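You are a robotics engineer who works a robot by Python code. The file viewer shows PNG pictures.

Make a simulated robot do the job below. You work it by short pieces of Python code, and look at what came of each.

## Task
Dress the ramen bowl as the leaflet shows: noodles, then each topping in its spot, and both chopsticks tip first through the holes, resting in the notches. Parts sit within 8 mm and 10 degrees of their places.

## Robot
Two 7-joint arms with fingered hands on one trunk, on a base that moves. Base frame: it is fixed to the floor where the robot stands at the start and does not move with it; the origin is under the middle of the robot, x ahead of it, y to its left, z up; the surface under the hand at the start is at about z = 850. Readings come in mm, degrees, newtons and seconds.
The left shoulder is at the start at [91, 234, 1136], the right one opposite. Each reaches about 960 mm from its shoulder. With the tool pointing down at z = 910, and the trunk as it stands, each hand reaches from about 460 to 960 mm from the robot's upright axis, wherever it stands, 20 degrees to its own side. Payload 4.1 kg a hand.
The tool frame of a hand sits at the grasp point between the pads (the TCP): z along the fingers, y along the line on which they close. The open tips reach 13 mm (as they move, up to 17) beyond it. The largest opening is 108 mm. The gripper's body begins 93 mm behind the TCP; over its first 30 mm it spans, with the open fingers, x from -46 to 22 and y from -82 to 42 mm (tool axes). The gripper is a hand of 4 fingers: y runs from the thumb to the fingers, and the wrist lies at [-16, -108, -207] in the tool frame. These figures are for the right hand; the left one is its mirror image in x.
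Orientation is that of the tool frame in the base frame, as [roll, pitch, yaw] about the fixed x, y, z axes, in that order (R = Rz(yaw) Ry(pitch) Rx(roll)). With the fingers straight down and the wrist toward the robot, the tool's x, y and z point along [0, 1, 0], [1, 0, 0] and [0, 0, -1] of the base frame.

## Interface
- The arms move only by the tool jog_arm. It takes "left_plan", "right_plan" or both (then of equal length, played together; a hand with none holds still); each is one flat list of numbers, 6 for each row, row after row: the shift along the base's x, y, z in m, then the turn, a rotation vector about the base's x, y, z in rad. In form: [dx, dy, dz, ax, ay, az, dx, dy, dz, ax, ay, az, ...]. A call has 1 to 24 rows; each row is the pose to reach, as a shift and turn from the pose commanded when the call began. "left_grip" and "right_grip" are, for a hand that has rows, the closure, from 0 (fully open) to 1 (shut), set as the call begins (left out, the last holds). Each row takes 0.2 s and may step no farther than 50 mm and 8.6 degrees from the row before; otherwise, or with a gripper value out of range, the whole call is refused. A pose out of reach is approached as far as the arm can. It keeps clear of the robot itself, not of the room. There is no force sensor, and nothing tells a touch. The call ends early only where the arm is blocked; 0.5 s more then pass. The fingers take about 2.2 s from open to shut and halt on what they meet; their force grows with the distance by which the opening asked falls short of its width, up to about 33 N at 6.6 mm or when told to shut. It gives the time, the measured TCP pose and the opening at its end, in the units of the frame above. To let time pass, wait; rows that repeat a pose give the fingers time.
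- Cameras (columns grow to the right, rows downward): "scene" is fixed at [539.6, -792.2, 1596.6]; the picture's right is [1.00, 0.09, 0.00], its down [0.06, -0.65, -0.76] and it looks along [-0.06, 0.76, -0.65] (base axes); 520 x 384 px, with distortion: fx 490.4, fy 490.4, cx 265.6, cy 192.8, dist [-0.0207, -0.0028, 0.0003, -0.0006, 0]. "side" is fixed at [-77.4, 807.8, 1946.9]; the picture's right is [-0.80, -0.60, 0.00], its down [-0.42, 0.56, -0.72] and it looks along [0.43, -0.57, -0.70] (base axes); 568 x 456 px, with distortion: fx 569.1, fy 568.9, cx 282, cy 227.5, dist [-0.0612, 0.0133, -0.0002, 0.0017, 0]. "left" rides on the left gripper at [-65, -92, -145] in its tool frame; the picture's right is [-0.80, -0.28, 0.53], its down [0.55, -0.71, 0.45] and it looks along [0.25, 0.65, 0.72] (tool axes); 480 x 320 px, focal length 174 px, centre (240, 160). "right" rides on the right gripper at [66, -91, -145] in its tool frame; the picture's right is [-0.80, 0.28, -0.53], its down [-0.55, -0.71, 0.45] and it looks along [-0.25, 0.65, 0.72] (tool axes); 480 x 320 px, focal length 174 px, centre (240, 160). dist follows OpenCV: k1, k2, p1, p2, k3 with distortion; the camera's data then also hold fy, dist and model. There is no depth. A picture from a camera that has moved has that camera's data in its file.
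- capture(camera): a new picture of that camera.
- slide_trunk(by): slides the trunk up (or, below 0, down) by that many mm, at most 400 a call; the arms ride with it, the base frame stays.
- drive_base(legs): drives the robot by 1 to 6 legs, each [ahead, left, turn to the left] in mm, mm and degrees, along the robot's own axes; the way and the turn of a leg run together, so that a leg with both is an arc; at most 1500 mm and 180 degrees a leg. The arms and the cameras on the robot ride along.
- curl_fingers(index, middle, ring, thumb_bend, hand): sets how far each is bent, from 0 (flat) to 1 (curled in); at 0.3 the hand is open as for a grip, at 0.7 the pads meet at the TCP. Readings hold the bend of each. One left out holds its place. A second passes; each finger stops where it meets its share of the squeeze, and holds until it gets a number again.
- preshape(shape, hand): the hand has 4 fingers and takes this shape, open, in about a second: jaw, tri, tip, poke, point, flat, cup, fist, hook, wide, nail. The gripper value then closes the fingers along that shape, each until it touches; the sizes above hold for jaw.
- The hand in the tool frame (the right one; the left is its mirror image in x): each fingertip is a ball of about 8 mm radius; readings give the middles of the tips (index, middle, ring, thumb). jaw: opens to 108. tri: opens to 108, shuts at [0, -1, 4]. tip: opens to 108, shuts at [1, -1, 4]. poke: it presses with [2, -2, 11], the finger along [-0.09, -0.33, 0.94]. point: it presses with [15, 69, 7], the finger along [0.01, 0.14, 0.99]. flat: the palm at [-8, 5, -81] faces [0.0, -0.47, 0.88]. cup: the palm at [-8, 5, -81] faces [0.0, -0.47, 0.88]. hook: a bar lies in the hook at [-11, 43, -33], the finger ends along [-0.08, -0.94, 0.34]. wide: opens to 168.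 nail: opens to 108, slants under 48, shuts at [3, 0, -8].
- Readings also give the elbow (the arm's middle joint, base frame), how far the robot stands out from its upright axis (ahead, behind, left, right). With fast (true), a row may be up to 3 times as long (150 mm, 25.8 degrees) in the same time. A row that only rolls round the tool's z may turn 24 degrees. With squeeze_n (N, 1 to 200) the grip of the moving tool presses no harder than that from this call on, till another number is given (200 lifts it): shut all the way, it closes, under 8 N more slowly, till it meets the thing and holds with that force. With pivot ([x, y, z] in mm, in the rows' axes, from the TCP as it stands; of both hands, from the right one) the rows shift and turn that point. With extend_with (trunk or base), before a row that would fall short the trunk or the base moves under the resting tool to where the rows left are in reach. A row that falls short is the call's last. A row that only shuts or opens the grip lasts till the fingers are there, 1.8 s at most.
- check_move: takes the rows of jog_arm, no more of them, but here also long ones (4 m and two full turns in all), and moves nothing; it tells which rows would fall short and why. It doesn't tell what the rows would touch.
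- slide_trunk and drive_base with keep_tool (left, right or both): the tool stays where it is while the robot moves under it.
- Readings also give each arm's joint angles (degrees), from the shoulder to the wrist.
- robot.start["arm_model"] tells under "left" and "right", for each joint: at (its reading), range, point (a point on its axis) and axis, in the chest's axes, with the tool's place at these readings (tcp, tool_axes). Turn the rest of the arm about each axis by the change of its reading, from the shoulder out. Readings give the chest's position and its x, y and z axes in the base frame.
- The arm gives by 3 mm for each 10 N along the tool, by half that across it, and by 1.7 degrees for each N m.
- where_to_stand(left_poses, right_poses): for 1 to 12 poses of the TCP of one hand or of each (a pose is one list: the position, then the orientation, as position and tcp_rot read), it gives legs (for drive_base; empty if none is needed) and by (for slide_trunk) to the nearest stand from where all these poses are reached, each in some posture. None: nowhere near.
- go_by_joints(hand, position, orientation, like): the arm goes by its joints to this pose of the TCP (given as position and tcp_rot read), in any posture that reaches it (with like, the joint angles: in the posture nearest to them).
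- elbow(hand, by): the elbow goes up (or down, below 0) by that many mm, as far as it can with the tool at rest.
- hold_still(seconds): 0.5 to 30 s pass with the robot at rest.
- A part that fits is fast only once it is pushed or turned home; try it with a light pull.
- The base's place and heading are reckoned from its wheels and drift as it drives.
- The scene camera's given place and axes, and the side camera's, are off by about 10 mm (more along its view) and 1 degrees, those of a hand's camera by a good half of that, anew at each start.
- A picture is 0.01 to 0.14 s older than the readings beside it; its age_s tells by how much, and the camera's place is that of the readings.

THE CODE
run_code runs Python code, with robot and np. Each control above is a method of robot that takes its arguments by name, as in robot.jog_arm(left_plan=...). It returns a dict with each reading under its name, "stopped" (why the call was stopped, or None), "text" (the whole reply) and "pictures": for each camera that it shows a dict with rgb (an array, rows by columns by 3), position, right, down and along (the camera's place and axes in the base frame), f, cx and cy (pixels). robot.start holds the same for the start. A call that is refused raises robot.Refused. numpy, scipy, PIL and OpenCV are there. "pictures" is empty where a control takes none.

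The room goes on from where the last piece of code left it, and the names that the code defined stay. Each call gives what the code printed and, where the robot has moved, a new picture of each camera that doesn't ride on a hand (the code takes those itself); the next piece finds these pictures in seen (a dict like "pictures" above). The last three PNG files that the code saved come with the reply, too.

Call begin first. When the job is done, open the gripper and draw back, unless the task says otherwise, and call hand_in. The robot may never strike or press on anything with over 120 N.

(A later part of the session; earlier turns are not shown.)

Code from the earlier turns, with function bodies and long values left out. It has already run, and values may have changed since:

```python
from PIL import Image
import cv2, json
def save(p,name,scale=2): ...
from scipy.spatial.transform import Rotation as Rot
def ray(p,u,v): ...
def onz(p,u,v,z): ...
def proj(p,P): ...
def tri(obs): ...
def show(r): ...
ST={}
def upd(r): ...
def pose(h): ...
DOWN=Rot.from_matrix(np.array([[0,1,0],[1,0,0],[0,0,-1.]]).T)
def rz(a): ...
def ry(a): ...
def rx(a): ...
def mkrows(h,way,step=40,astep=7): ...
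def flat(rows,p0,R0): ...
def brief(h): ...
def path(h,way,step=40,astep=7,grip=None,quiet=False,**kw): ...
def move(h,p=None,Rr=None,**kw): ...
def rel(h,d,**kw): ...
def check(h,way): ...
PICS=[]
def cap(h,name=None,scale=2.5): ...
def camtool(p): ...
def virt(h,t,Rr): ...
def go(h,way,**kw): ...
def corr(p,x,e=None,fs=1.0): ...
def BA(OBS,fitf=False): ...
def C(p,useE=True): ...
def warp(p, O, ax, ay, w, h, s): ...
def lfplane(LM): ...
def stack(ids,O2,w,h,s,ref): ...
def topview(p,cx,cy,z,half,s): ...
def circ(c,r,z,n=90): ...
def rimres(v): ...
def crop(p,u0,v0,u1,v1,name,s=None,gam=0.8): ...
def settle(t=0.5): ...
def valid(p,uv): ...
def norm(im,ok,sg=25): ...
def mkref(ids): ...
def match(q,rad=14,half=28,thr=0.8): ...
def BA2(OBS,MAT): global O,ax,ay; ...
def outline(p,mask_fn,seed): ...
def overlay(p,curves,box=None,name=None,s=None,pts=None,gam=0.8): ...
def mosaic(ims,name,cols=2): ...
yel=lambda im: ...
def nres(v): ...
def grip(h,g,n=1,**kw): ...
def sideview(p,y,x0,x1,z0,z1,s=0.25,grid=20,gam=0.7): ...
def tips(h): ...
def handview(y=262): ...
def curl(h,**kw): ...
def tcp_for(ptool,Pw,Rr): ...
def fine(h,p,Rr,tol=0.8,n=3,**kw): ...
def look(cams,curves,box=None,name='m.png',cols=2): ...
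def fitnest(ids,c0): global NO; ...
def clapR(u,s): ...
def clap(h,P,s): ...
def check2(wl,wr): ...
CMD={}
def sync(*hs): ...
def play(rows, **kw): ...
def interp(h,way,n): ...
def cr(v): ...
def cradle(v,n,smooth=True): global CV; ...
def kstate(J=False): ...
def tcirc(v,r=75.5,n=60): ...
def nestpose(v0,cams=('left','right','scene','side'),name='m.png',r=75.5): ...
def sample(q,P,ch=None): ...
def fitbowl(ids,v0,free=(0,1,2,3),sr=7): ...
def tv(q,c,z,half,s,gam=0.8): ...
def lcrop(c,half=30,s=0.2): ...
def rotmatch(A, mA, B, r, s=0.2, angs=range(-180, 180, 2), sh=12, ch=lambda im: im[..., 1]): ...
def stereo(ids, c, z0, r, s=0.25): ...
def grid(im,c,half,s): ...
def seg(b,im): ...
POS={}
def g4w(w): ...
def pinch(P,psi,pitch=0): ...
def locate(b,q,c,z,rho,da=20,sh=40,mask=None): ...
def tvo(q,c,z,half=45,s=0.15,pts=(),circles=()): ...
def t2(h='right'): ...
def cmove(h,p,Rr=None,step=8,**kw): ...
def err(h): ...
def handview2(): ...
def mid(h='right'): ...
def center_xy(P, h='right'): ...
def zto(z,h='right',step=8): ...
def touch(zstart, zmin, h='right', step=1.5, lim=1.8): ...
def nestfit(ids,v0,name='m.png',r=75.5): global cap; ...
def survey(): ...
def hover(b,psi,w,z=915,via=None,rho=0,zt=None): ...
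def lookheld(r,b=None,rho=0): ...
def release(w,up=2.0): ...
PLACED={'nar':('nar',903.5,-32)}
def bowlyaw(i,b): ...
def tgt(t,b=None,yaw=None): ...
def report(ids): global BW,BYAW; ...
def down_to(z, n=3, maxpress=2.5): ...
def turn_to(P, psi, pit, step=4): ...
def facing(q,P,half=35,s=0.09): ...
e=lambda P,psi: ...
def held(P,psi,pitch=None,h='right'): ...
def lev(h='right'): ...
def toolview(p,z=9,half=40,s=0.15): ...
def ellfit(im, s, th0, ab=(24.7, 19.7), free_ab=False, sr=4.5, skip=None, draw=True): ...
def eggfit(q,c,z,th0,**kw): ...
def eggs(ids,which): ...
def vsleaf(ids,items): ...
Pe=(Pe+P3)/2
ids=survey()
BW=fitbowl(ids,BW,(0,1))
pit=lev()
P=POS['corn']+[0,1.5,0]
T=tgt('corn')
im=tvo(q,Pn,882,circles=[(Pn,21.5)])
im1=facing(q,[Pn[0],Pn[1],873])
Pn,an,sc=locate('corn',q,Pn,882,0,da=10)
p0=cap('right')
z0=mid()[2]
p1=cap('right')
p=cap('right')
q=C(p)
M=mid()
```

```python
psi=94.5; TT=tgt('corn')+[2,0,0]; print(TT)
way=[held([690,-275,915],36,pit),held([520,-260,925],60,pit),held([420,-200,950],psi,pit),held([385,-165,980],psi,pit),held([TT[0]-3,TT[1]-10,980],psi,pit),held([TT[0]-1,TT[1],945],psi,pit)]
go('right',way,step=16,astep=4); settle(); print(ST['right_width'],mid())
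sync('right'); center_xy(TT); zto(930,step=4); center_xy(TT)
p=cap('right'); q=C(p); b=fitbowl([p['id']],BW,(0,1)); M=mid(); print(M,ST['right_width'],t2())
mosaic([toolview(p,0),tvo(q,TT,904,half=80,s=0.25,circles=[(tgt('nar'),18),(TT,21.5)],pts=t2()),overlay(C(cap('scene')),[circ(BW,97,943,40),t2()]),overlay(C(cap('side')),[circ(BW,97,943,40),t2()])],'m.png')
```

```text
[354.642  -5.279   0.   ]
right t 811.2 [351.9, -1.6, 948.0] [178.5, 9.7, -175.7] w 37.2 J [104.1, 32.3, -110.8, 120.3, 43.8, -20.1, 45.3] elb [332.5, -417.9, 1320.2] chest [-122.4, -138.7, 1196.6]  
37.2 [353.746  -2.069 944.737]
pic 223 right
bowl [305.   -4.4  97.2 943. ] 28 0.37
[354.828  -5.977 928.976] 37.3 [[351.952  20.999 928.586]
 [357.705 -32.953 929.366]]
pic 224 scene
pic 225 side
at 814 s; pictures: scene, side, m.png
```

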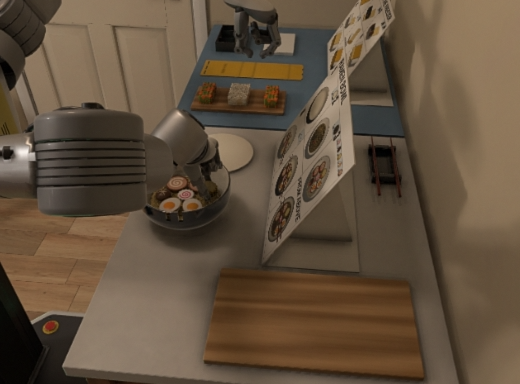

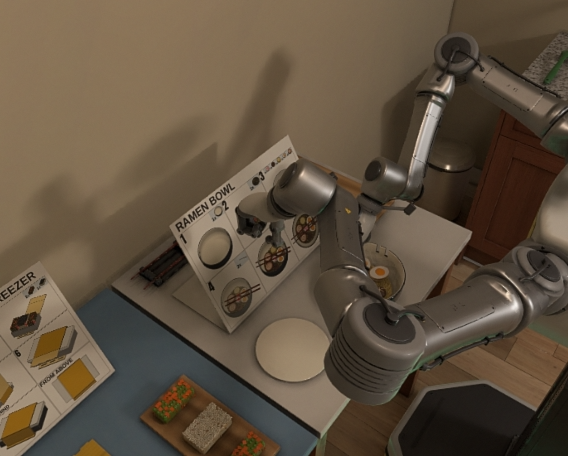

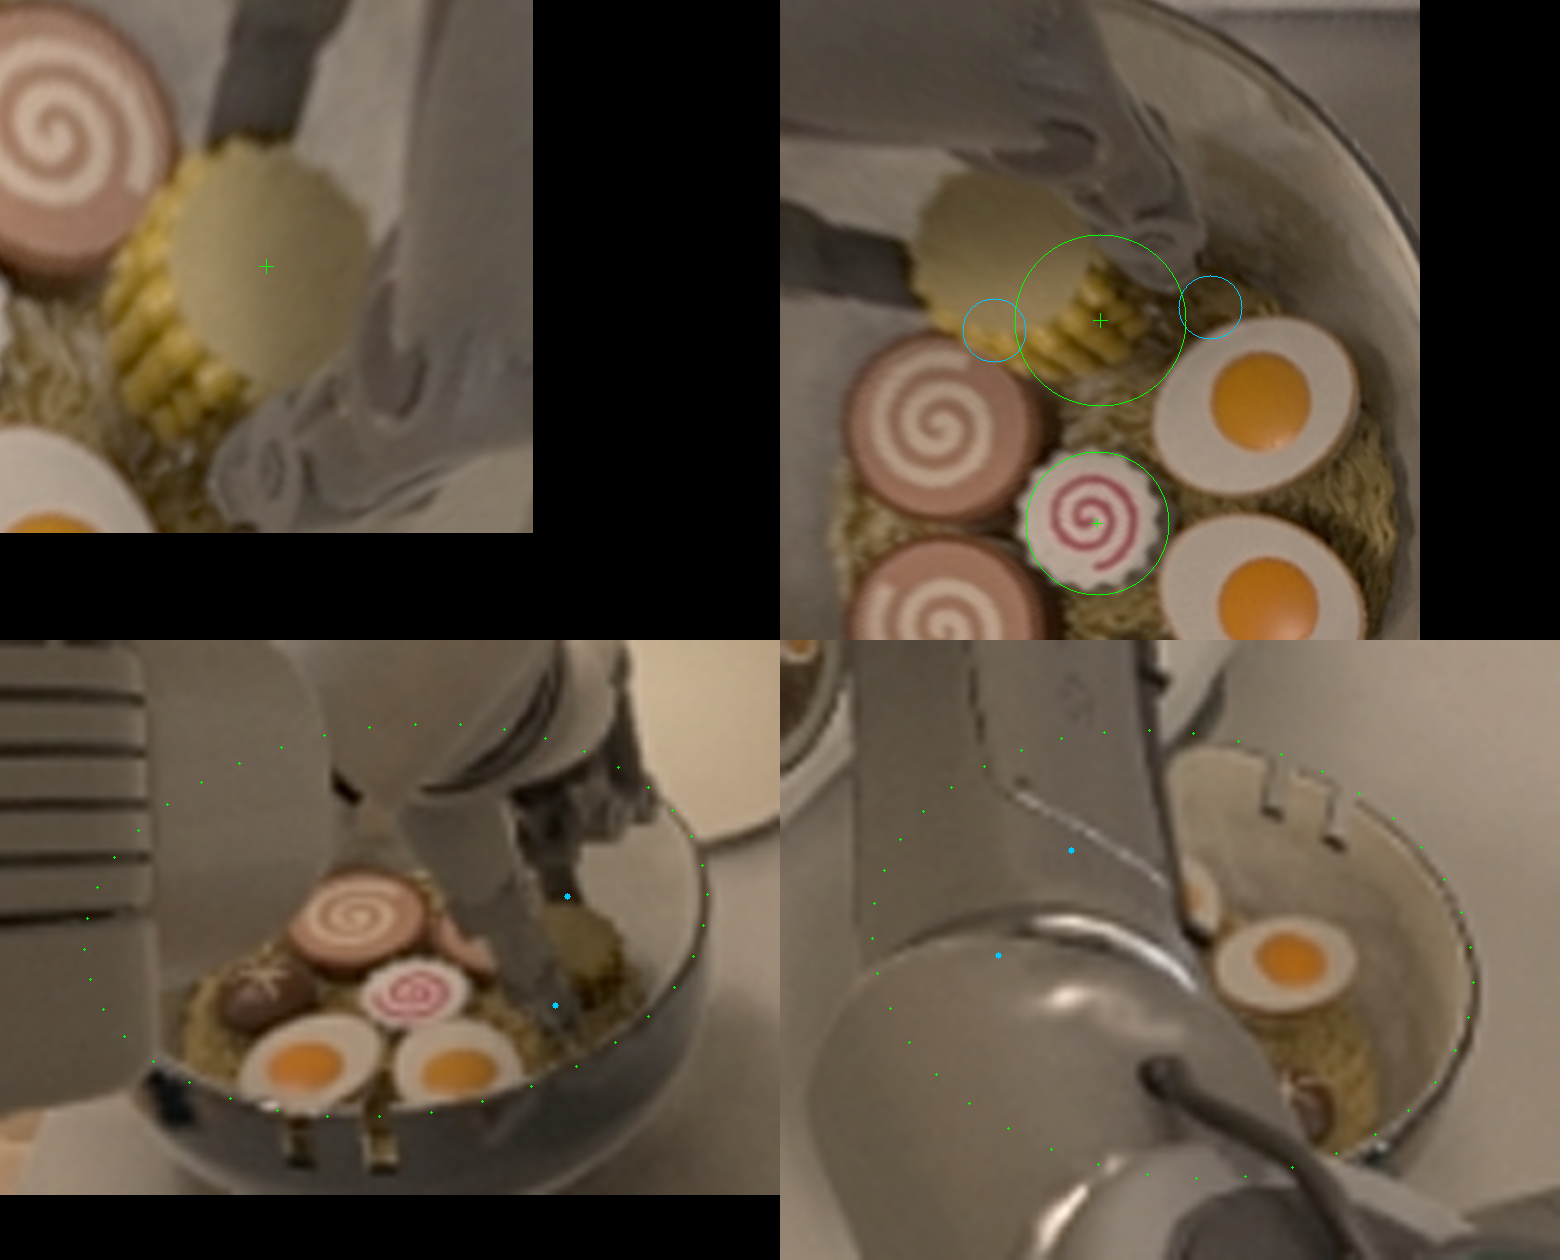

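```python
TT=np.array([355.4,-4.8,0]); center_xy(TT); zto(917,step=3); center_xy(TT); down_to(911.6,maxpress=1.0); print(t2())
p=cap('right'); Image.fromarray(tvo(C(p),TT,904,half=80,s=0.25,circles=[(tgt('nar'),18),(TT,21.5)],pts=t2())).save('b.png')
release(47,up=0.0)
PLACED['corn']=('corn',912.5,-10)
ROLL=0
ids=survey(); res=report(ids); eggs(ids,['eA','eB'])
```

```text
tips [910.3 910.7] lag -0.8 w 39.2 mid [356.5  -4.2 910.5]
[[354.267  22.171 910.28 ]
 [358.78  -30.666 910.69 ]]
pic 226 right
right grip 0.5495495495495496 w 47.2 [0.52, 0.99, 1.0, 0.52] [[-1.7, 30.5, 3.9], [-9.1, -3.1, -59.8], [-27.0, -6.1, -67.8], [-3.3, -32.1, 3.2]] 
[[354.203  26.271 910.734]
 [360.628 -36.02  910.081]] (array([-0.2, -1.6, -1.4]), array([ 0., -0., -0.]))
pic 227 right
pic 228 right
bowl [304.7  -4.9  97.2 943. ] 137 0.25
bowl [304.5  -4.9  97.2 943. ] 87 0.24
bowl [305.5  -4.6  97.2 943. ] 52 0.44
bowl yaw [1.4 1.6]
locate nar right [304.9  -1.4 903.5] rot -28.499999999999794 score 0.97
locate c2 right [327.1  36.5 904. ] rot 8.500000000000206 score 0.96
locate c1 right [276.9  35.1 904. ] rot -40.4999999999998 score 0.97
locate mush right [257.   -4.7 908. ] rot -12.499999999999794 score 0.86
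locate corn right [357.1  -3.  912.5] rot -10.499999999999794 score 0.87
locate nar right [305.2  -1.7 903.5] rot -28.499999999999794 score 0.96
locate c2 right [327.4  36.2 904. ] rot 10.500000000000206 score 0.96
locate c1 right [277.   34.8 904. ] rot -38.4999999999998 score 0.97
locate mush right [257.1  -4.2 908. ] rot -12.499999999999794 score 0.78
locate corn right [357.6  -3.1 912.5] rot 11.500000000000206 score 0.84
ERR nar [[0.4, 1.8, 2.0, 1.0], [-0.2, 1.2, 2.0, 1.0]]
ERR c2 [[-2.8, -2.2, 2.0, 1.0], [-3.4, -2.8, 4.0, 1.0]]
ERR c1 [[1.4, -2.2, 6.0, 1.0], [0.6, -2.8, 8.0, 1.0]]
ERR mush [[1.2, 2.4, 2.0, 0.9], [0.4, 2.6, 2.0, 0.8]]
ERR corn [[3.8, 0.8, -2.0, 0.9], [3.4, 0.4, 20.0, 0.8]]
bowl [304.5  -4.9  97.2 943. ] 87 0.24
egg [330.  -47.5 911.8] theta -59.5 [24.7 19.6] res 0.17
ERR eA [ 1.5 -2. ] 0.9
egg [283.6 -49.2 911.8] theta -118.9 [24.8 19.7] res 0.17
ERR eB [ 1.  -2.5] -1.9
bowl [305.5  -4.6  97.2 943. ] 52 0.44
egg [330.5 -47.1 911.8] theta -63.3 [24.9 20. ] res 0.16
ERR eA [ 1.2 -1.9] -2.9
egg [283.8 -49.2 911.8] theta -117.2 [25.3 19.9] res 0.2
ERR eB [ 0.3 -2.8] -0.2
at 830 s; pictures: scene, side, b.png, m.png, a.png
```

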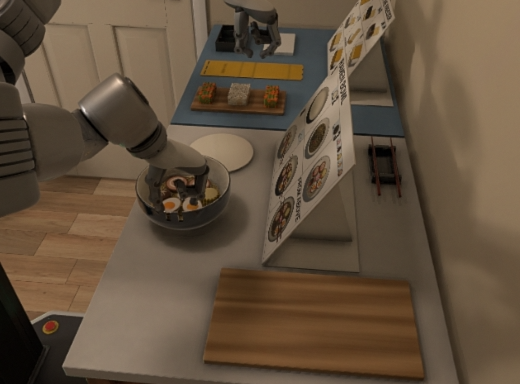

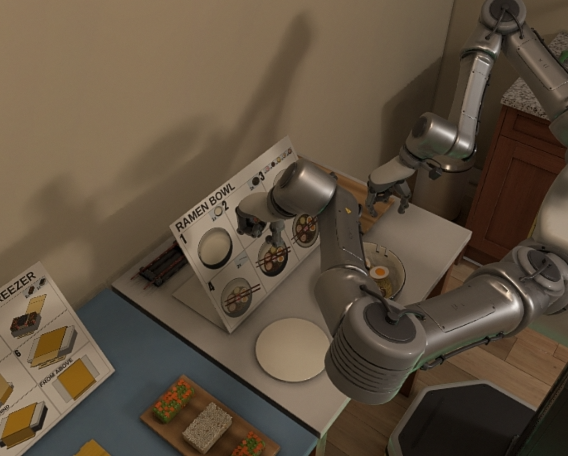

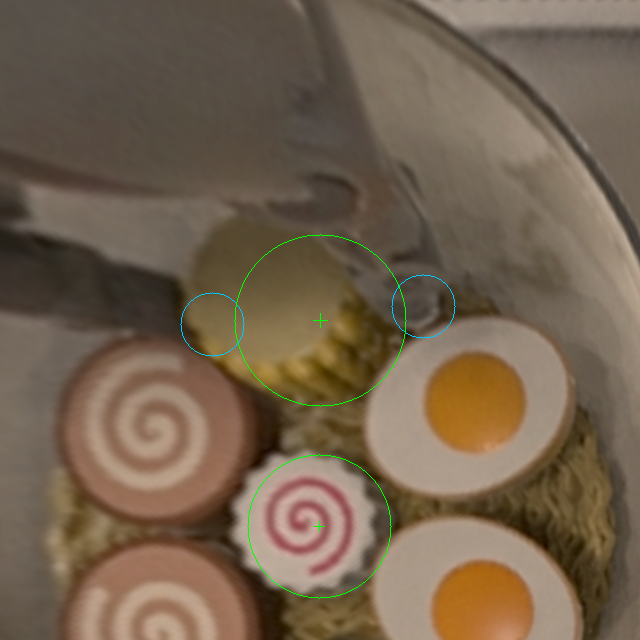

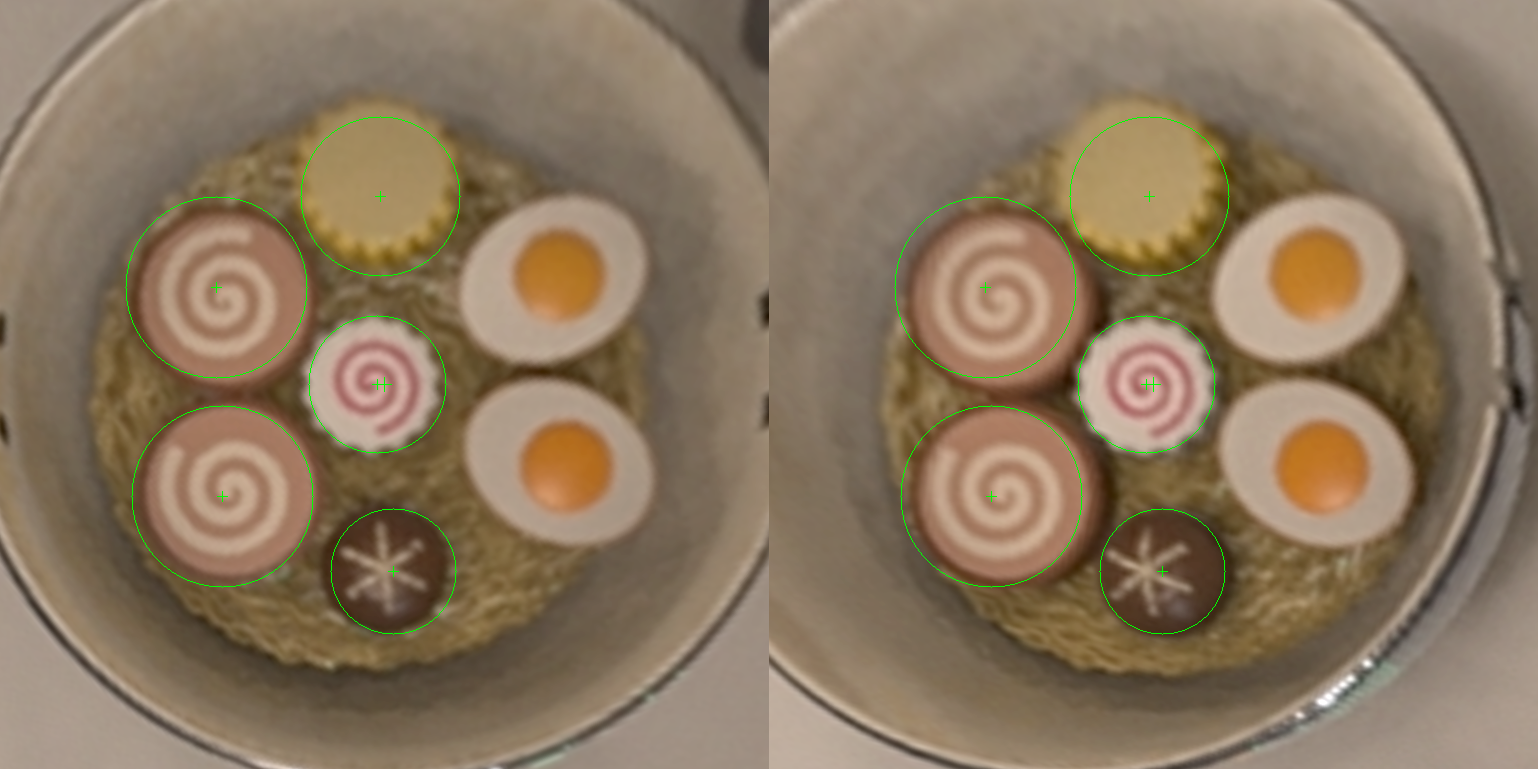

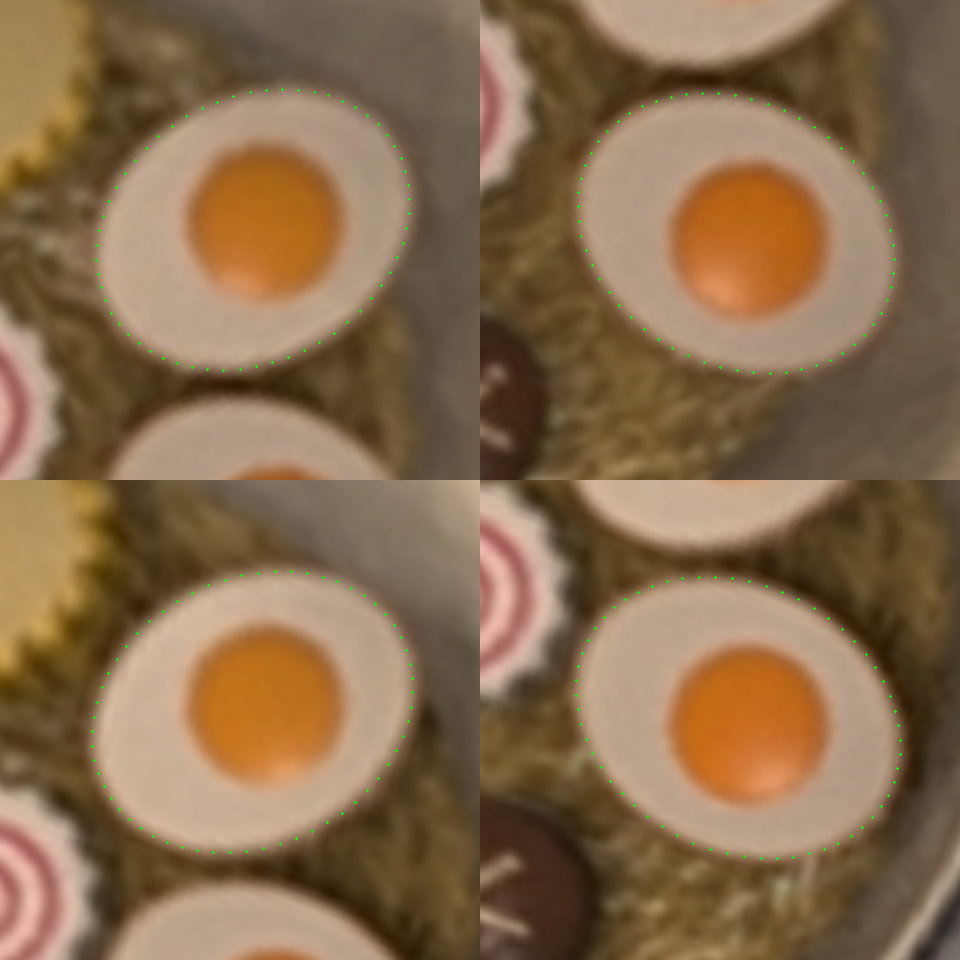

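```python
go('right',[([330,-230,1100],rz(15)*DOWN)],quiet=True); settle()
AM=robot.start['arm_model']
for h in('right','left'):
    m=AM[h]; print(h,{k:v for k,v in m.items() if k!='joints'})
    for j in m.get('joints',[]): print('  ',j)
print({k:v for k,v in ST.items() if k not in('pictures','text')})
cap('scene','a.png',2.2); cap('side','b.png',2.0)
```

```text
right hand would fall short: row 1 (row 1: joint 3, 4 at its end (1 is at the shoulder); short by 55.0 mm and 10.0 degrees; another posture of the arm reaches the last pose; with extend_with the robot looks for a place from which the rows are in reach)
right fingertips at the last pose, as now bent (base frame): [[361.0, -222.0, 1095.0], [329.0, -240.0, 1150.0], [329.0, -259.0, 1159.0], [300.0, -242.0, 1096.0]]
Traceback (most recent call last):
  File "code119", line 2, in <module>
    go('right',[([330,-230,1100],rz(15)*DOWN)],quiet=True); settle()
    ~~^^^^^^^^^^^^^^^^^^^^^^^^^^^^^^^^^^^^^^^^^^^^^^^^^^^^
  File "code9", line 4, in go
    if not t.startswith('every row'): print(t); raise Exception('unreach')
                                                ^^^^^^^^^^^^^^^^^^^^^^^^^^
Exception: unreach
at 830 s; pictures: scene, side
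```

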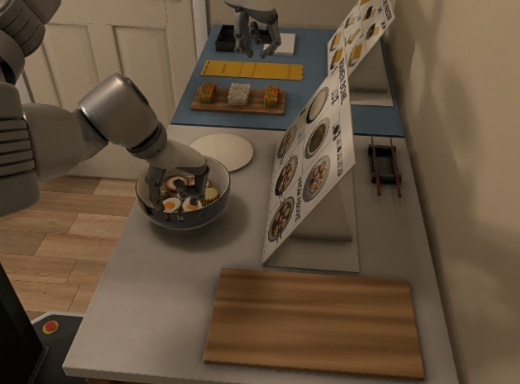

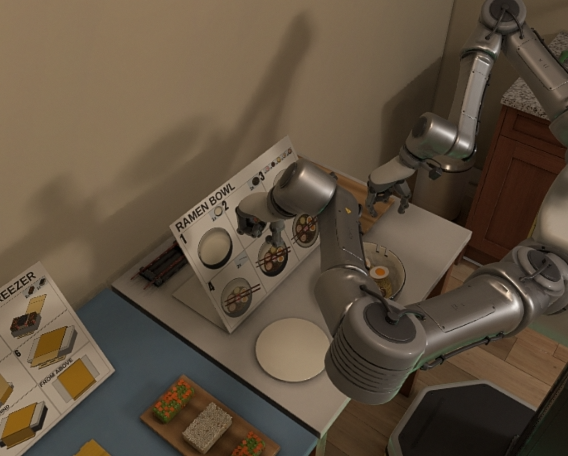

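```python
go('right',[([420,-300,1060],rz(15)*DOWN)],quiet=True); settle()
AM=robot.start['arm_model']
print(AM)
print({k:v for k,v in ST.items() if k not in('pictures','text')})
cap('scene','a.png',2.2); cap('side','b.png',2.0)
```

```text
{'left': {'at': [80.58, 47.37, -33.51, 116.36, 67.19, -115.55, 69.67], 'range': [[-66.0, 170.0], [-23.0, 147.0], [-147.0, 147.0], [2.0, 144.0], [-164.0, 164.0], [-115.0, 115.0], [-172.0, 172.0]], 'point': [[65.3, 166.5, 0.5], [86.7, 234.7, 17.9], [184.6, 294.7, 19.8], [426.0, 413.0, 43.2], [454.4, 328.9, 108.5], [500.0, 161.7, 265.4], [533.4, 161.7, 221.7]], 'axis': [[0.0012, -0.9556, -0.2948], [0.1598, -0.2908, 0.9434], [-0.8527, -0.5221, -0.0166], [0.3265, -0.508, -0.7971], [0.0132, 0.8457, -0.5335], [-0.7446, -0.3478, -0.5697], [-0.6078, 0.0004, 0.7941]], 'slides': [False, False, False, False, False, False, False], 'tcp': [609.8, 145.4, 59.3], 'tool_axes': [[0.0, 1.0, -0.0006], [1.0, 0.0, 0.0075], [0.0075, -0.0006, -1.0]]}, 'right': {'at': [60.32, 66.04, -10.22, 121.63, 74.53, -113.33, 51.76], 'range': [[-66.0, 170.0], [-23.0, 147.0], [-147.0, 147.0], [2.0, 144.0], [-164.0, 164.0], [-115.0, 115.0], [-172.0, 172.0]], 'point': [[65.3, -164.8, 0.7], [84.1, -235.2, 11.3], [149.8, -328.8, 1.5], [322.1, -536.6, 1.3], [369.7, -476.5, 80.6], [457.7, -354.9, 259.7], [491.1, -354.9, 216.0]], 'axis': [[-0.0013, -0.9551, 0.2962], [-0.4916, -0.2574, -0.8319], [0.5721, -0.8157, -0.0857], [-0.559, -0.4642, 0.6871], [0.2111, 0.7217, 0.6593], [0.6237, -0.6188, 0.4776], [0.6075, -0.0009, -0.7944]], 'slides': [False, False, False, False, False, False, False], 'tcp': [567.4, -338.9, 53.5], 'tool_axes': [[0.0003, 1.0, -0.0009], [1.0, -0.0003, 0.0071], [0.0071, -0.0009, -1.0]]}}
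{'stopped': None, 'clock': 832.3, 'left_position': [437.8, 199.5, 1132.3], 'left_tcp_rot': [179.9, 0.0, 90.1], 'left_width': 11.8, 'left_shape': 'nail', 'left_bend': [0.72, 0.93, 0.95, 0.29], 'left_fingertips': [[-1.8, 13.8, -6.8], [8.8, -4.5, -51.2], [27.1, -6.6, -60.5], [-1.8, -14.6, -8.5]], 'left_joint angles': [109.3, 96.4, -101.5, 134.3, 73.2, -59.9, 66.9], 'left_elbow': [61.2, 433.6, 1358.9], 'right_position': [418.1, -301.0, 1060.0], 'right_tcp_rot': [179.9, 0.1, 105.1], 'right_width': 49.2, 'right_shape': 'tip', 'right_bend': [0.51, 0.93, 0.95, 0.52], 'right_fingertips': [[-0.2, 32.7, 3.4], [-9.4, -4.3, -51.4], [-27.3, -8.3, -60.2], [-3.3, -32.1, 3.2]], 'right_joint angles': [108.4, 74.4, -108.9, 141.2, 53.7, -54.9, 88.8], 'right_elbow': [189.1, -646.9, 1372.7], 'trunk travel left (down, up)': [-703.0, 237.0], 'robot x, y, heading': [-128.9, -143.1, 0.2], 'stands out': [621.0, 289.0, 658.0, 584.0], 'chest position': [-123.9, -140.2, 1194.1], 'chest axes': [[1.0, 0.0002, -0.0033], [-0.0002, 1.0, -0.0004], [0.0033, 0.0004, 1.0]], "right joints allow a turn about the tool's z of": [100.0, -40.0], "left joints allow a turn about the tool's z of": [220.0, -140.0]}
pic 229 scene
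pic 230 side
at 832 s; pictures: scene, side, a.png, b.png
```

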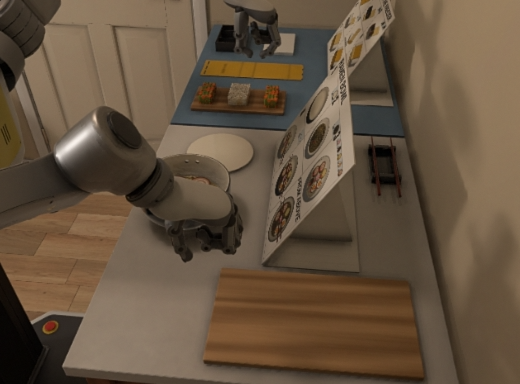

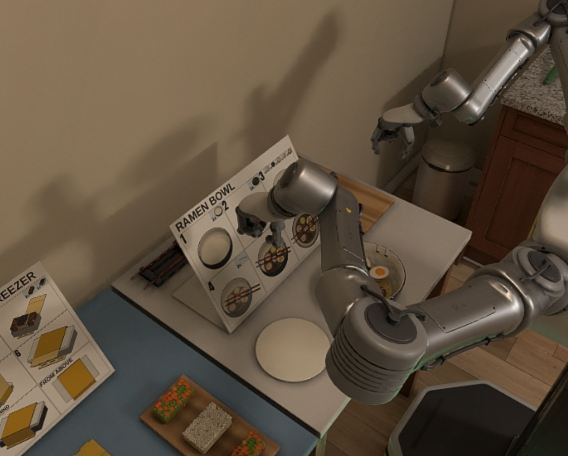

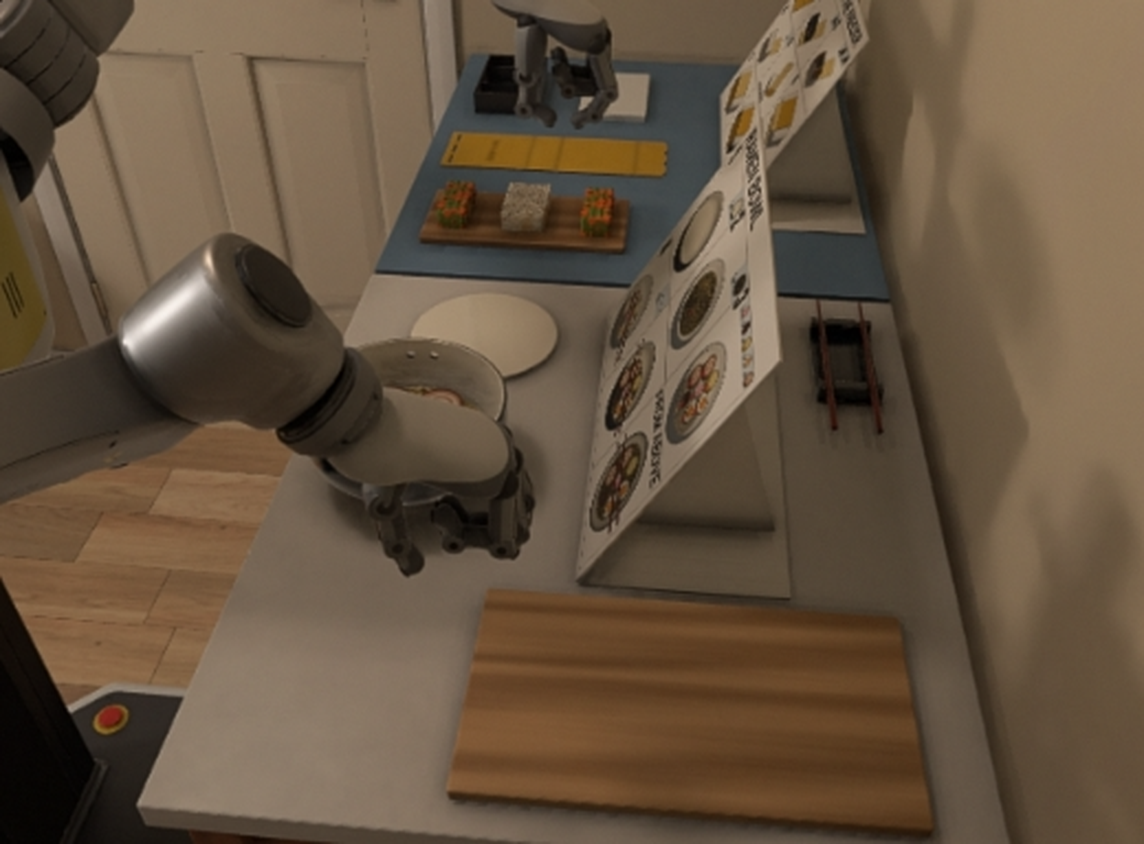

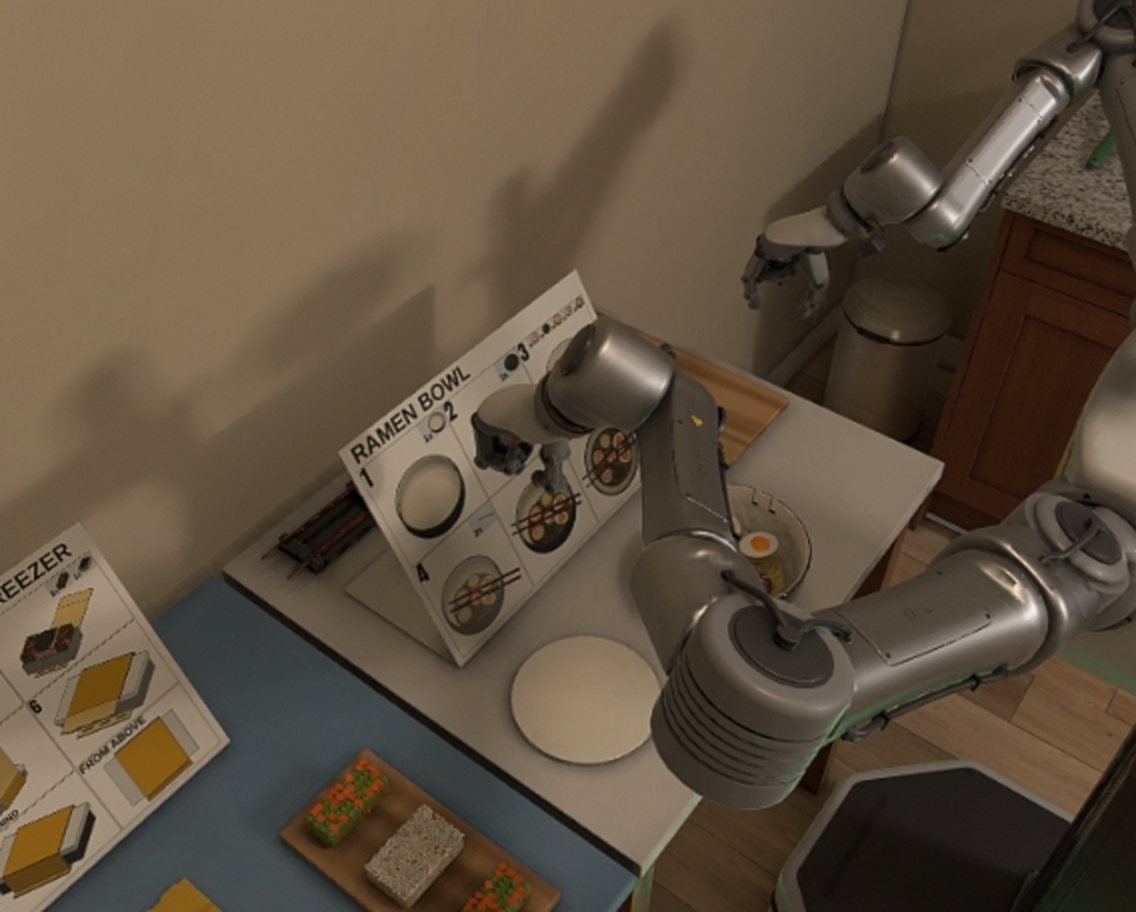

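```python
def fk(h,J=None):
    m=AM[h]; J=ST[h+'_joint angles'] if J is None else J
    R_=np.eye(3); t_=np.zeros(3); P=[];A=[]
    for p,a,j,j0 in zip(m['point'],m['axis'],J,m['at']):
        p=np.array(p);a=np.array(a)/np.linalg.norm(a); P.append(R_@p+t_); A.append(R_@a)
        Q=Rot.from_rotvec(a*np.radians(j-j0)).as_matrix(); t_=t_+R_@(p-Q@p); R_=R_@Q
    Cx=np.array(ST['chest axes']).T; c=np.array(ST['chest position'])
    return np.array(P)@Cx.T+c, np.array(A)@Cx.T, Cx@(R_@np.array(m['tcp'])+t_)+c, Cx@R_@np.array(m['tool_axes']).T
for h in('left','right'):
    P,A,t,Rm=fk(h); print(h,P.round(0).tolist(),t.round(1),pose(h)[0])
Rv=ry(20)*DOWN
print(check('left',[([450,230,1230],DOWN),([690,290,1210],Rv)]))
for t,Rr in [([690,290,1210],Rv),([720,330,1180],ry(15)*DOWN)]:
    v=virt('left',t,Rr); print(v['position'].round(0),proj(v,[[755,100,870],[755,340,870],[630,200,1115],[630,279,1115]]).round(0).tolist())
```

```text
left [[-59.0, 26.0, 1194.0], [-38.0, 91.0, 1222.0], [-18.0, 197.0, 1262.0], [60.0, 437.0, 1357.0], [146.0, 369.0, 1347.0], [323.0, 216.0, 1340.0], [356.0, 216.0, 1296.0]] [ 432.   199.9 1133.2] [ 437.8  199.5 1132.3]
right [[-59.0, -305.0, 1195.0], [-38.0, -370.0, 1222.0], [21.0, -456.0, 1270.0], [186.0, -643.0, 1374.0], [231.0, -553.0, 1329.0], [312.0, -343.0, 1268.0], [345.0, -334.0, 1224.0]] [ 413.8 -299.5 1061.2] [ 418.1 -301.  1060. ]
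left hand would fall short: row 2 (row 2: the arm is stretched; short by 25.0 mm and 2.0 degrees; the last pose is in reach with the trunk moved by 150.0 mm; with extend_with the robot looks for a place from which the rows are in reach)
left fingertips at the last pose, as now bent (base frame): [[706.0, 287.0, 1211.0], [704.0, 298.0, 1259.0], [704.0, 316.0, 1268.0], [679.0, 288.0, 1223.0]]
[ 653.  225. 1378.] [[338.0, 137.0], [262.0, 184.0], [347.0, 201.0], [293.0, 229.0]]
[ 669.  265. 1344.] [[371.0, 142.0], [282.0, 194.0], [419.0, 215.0], [340.0, 251.0]]
at 832 s; pictures: scene, side
```

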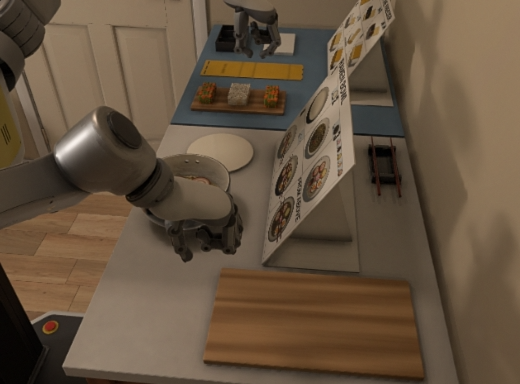

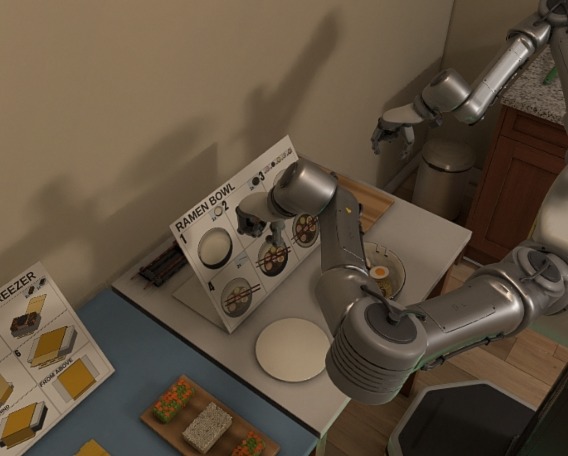

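```python
S=C(229); D=C(230)
print('own leaflet top-left',tri([(S,760/2.2,133/2.2),(D,340/2,452/2)]), 'bottom-left',tri([(S,610/2.2,318/2.2),(D,457/2,667/2)]))
print('nb bottom right corner',onz(D,229/2,742/2,855),onz(S,722/2.2,215/2.2,855))
o,d=ray(D,78/2,523/2); print('nb top right corner',[ (o+d*(z-o[2])/d[2]).round(0) for z in (1080,1115)], [onz(S,868/2.2,40/2.2,z).round(0) for z in (1080,1115)],tri([(S,868/2.2,40/2.2),(D,78/2,523/2)]))
print('own base plate',onz(D,345/2,594/2,853),onz(S,790/2.2,596/2.2,853),'gusset',onz(S,773/2.2,530/2.2,853),onz(S,640/2.2,524/2.2,853))
print('tips',tri([(S,818/2.2,302/2.2),(D,288/2,578/2)]),tri([(S,860/2.2,303/2.2),(D,262/2,558/2)]))
print('handles',[onz(S,u/2.2,v/2.2,872).round(0) for u,v in((835,429),(881,431))])
print('wall',onz(S,893/2.2,300/2.2,850),onz(D,222/2,575/2,850))
mosaic([crop(PICS[229],350,120,420,215,None,9),crop(PICS[230],110,215,215,310,None,9)],'m.png')
```

```text
own leaflet top-left (array([ 635.12 ,  269.541, 1100.638]), [np.float64(4.408452553329966), np.float64(4.408452553330147)]) bottom-left (array([484.081, 278.926, 849.819]), [np.float64(2.2693790019555493), np.float64(2.2693790019555897)])
nb bottom right corner [618.034 512.077 855.   ] [616.644 526.067 855.   ]
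nb top right corner [array([ 802.,  499., 1080.]), array([ 766.,  512., 1115.])] [array([ 780.,  586., 1080.]), array([ 764.,  493., 1115.])] (array([ 768.133,  510.563, 1110.066]), [np.float64(2.1618586891113343), np.float64(2.1618586891113285)])
own base plate [666.483 282.811 853.   ] [ 671.81  -137.258  853.   ] gusset [660.176 -57.319 853.   ] [534.513 -61.485 853.   ]
tips (array([729.853, 314.36 , 865.784]), [np.float64(1.8095788599028177), np.float64(1.8095788599027445)]) (array([778.655, 313.184, 868.348]), [np.float64(1.400218524094886), np.float64(1.4002185240952132)])
handles [array([727.,  73., 872.]), array([773.,  75., 872.])]
wall [824.496 350.072 850.   ] [814.199 354.679 850.   ]
at 832 s; pictures: m.png
```

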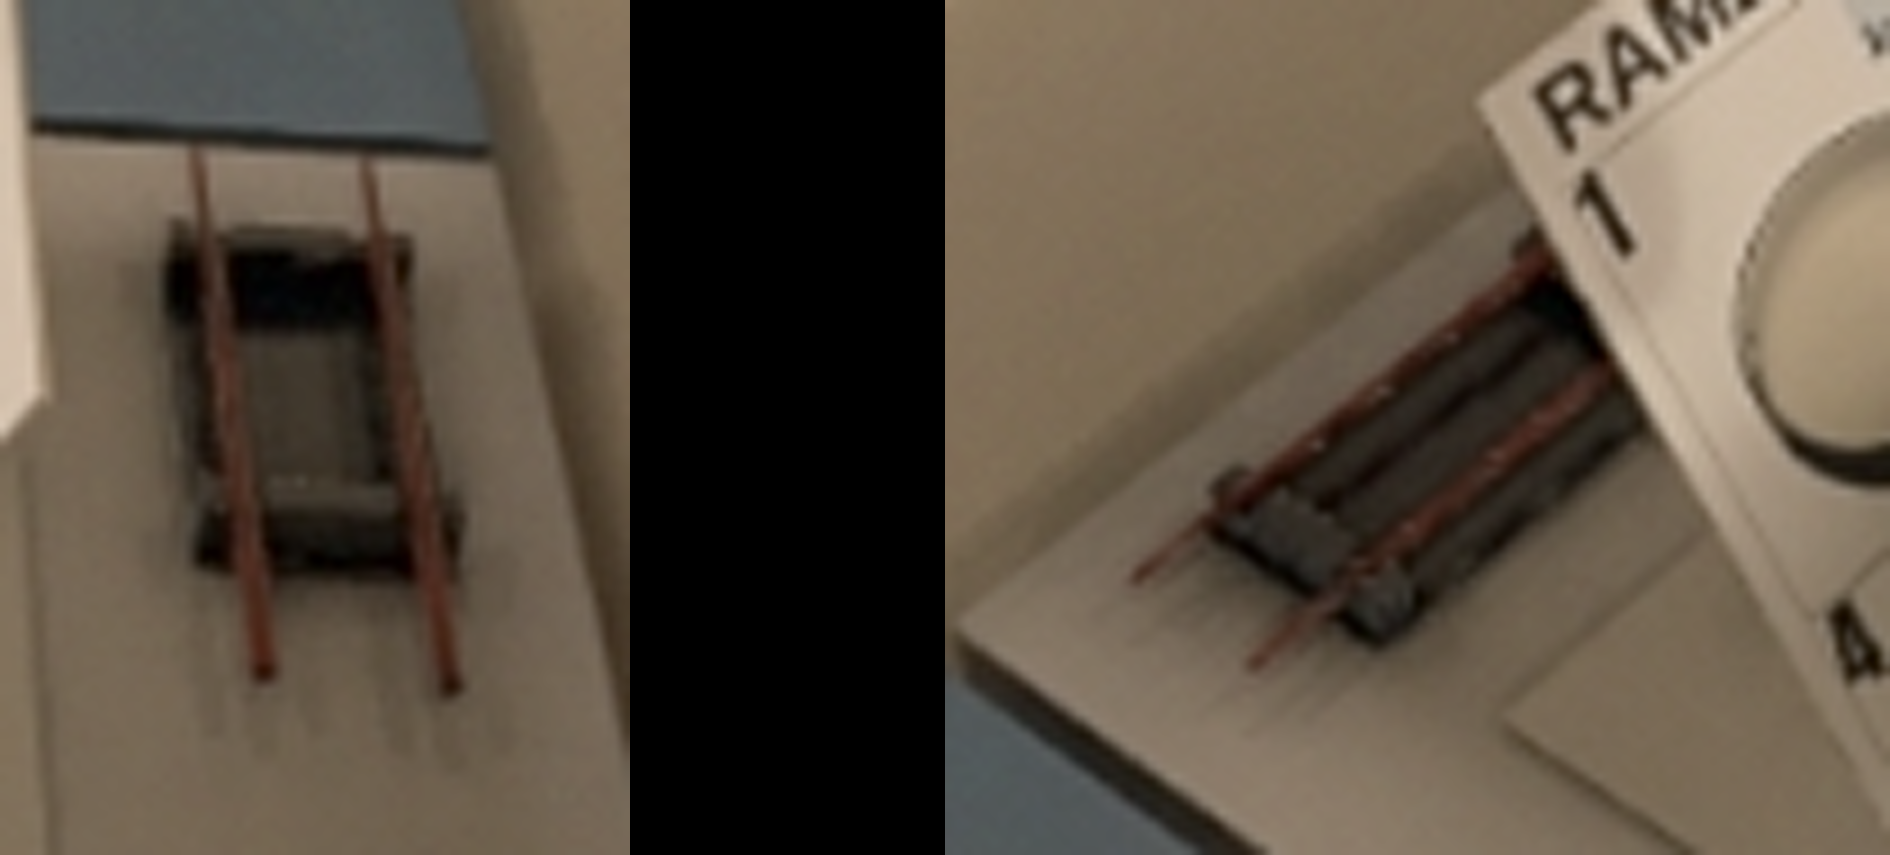

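```python
def spheres(h,J=None,side=None):
    P,A,t,Rm=fk(h,J); E,W=P[3],P[5]; f=(W-E)/np.linalg.norm(W-E); a6,a7=A[5],A[6]; sg=1 if h=='left' else -1
    if (t-W)@a7>0: a7=-a7
    s6=a6*(side or S6[h]); out=[]
    for u in(0,60,120): out.append((E+f*u,62 if u<100 else 55,'elbow'))
    for u,o,r in((170,15,48),(220,32,44),(270,48,42),(320,58,42)): out.append((E+f*u+s6*o,r,'fore'))
    out.append((W+s6*62,42,'fore'))
    for u in(-20,15,35): out.append((W+a7*u,52,'wrist'))
    for u in(-60,-90): out.append((W+a7*u,42,'flange'))
    T=lambda v:t+Rm@np.array([v[0]*-sg,v[1],v[2]])
    out+=[(T([-14,-30,-115]),44,'palm'),(T([-12,10,-100]),40,'palm'),(T([-10,-40,-75]),25,'thumb'),(T([66,-91,-145]),25,'cam'),(T([45,-90,-160]),25,'cam')]
    return out
def drawsph(q,sp,scale=2.2):
    im=cv2.resize(q['rgb'].astype(np.uint8),None,fx=scale,fy=scale,interpolation=cv2.INTER_CUBIC); im=np.clip((im/255.)**.75*290,0,255).astype(np.uint8)
    for c,r,n in sp:
        u=proj(q,c)[0]*scale; d=(c-q['position'])@q['along']
        if d>50 and abs(u).max()<1e4: cv2.circle(im,(int(u[0]),int(u[1])),int(r*q['f']/d*scale),(255,0,0) if n=='fore' else (0,255,0),1)
    return im
S6={'left':1,'right':1}
sp=spheres('left')+spheres('right')
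Image.fromarray(drawsph(S,sp)).save('a.png'); Image.fromarray(drawsph(D,sp)).save('b.png')
```

```text
at 832 s; pictures: a.png, b.png
```

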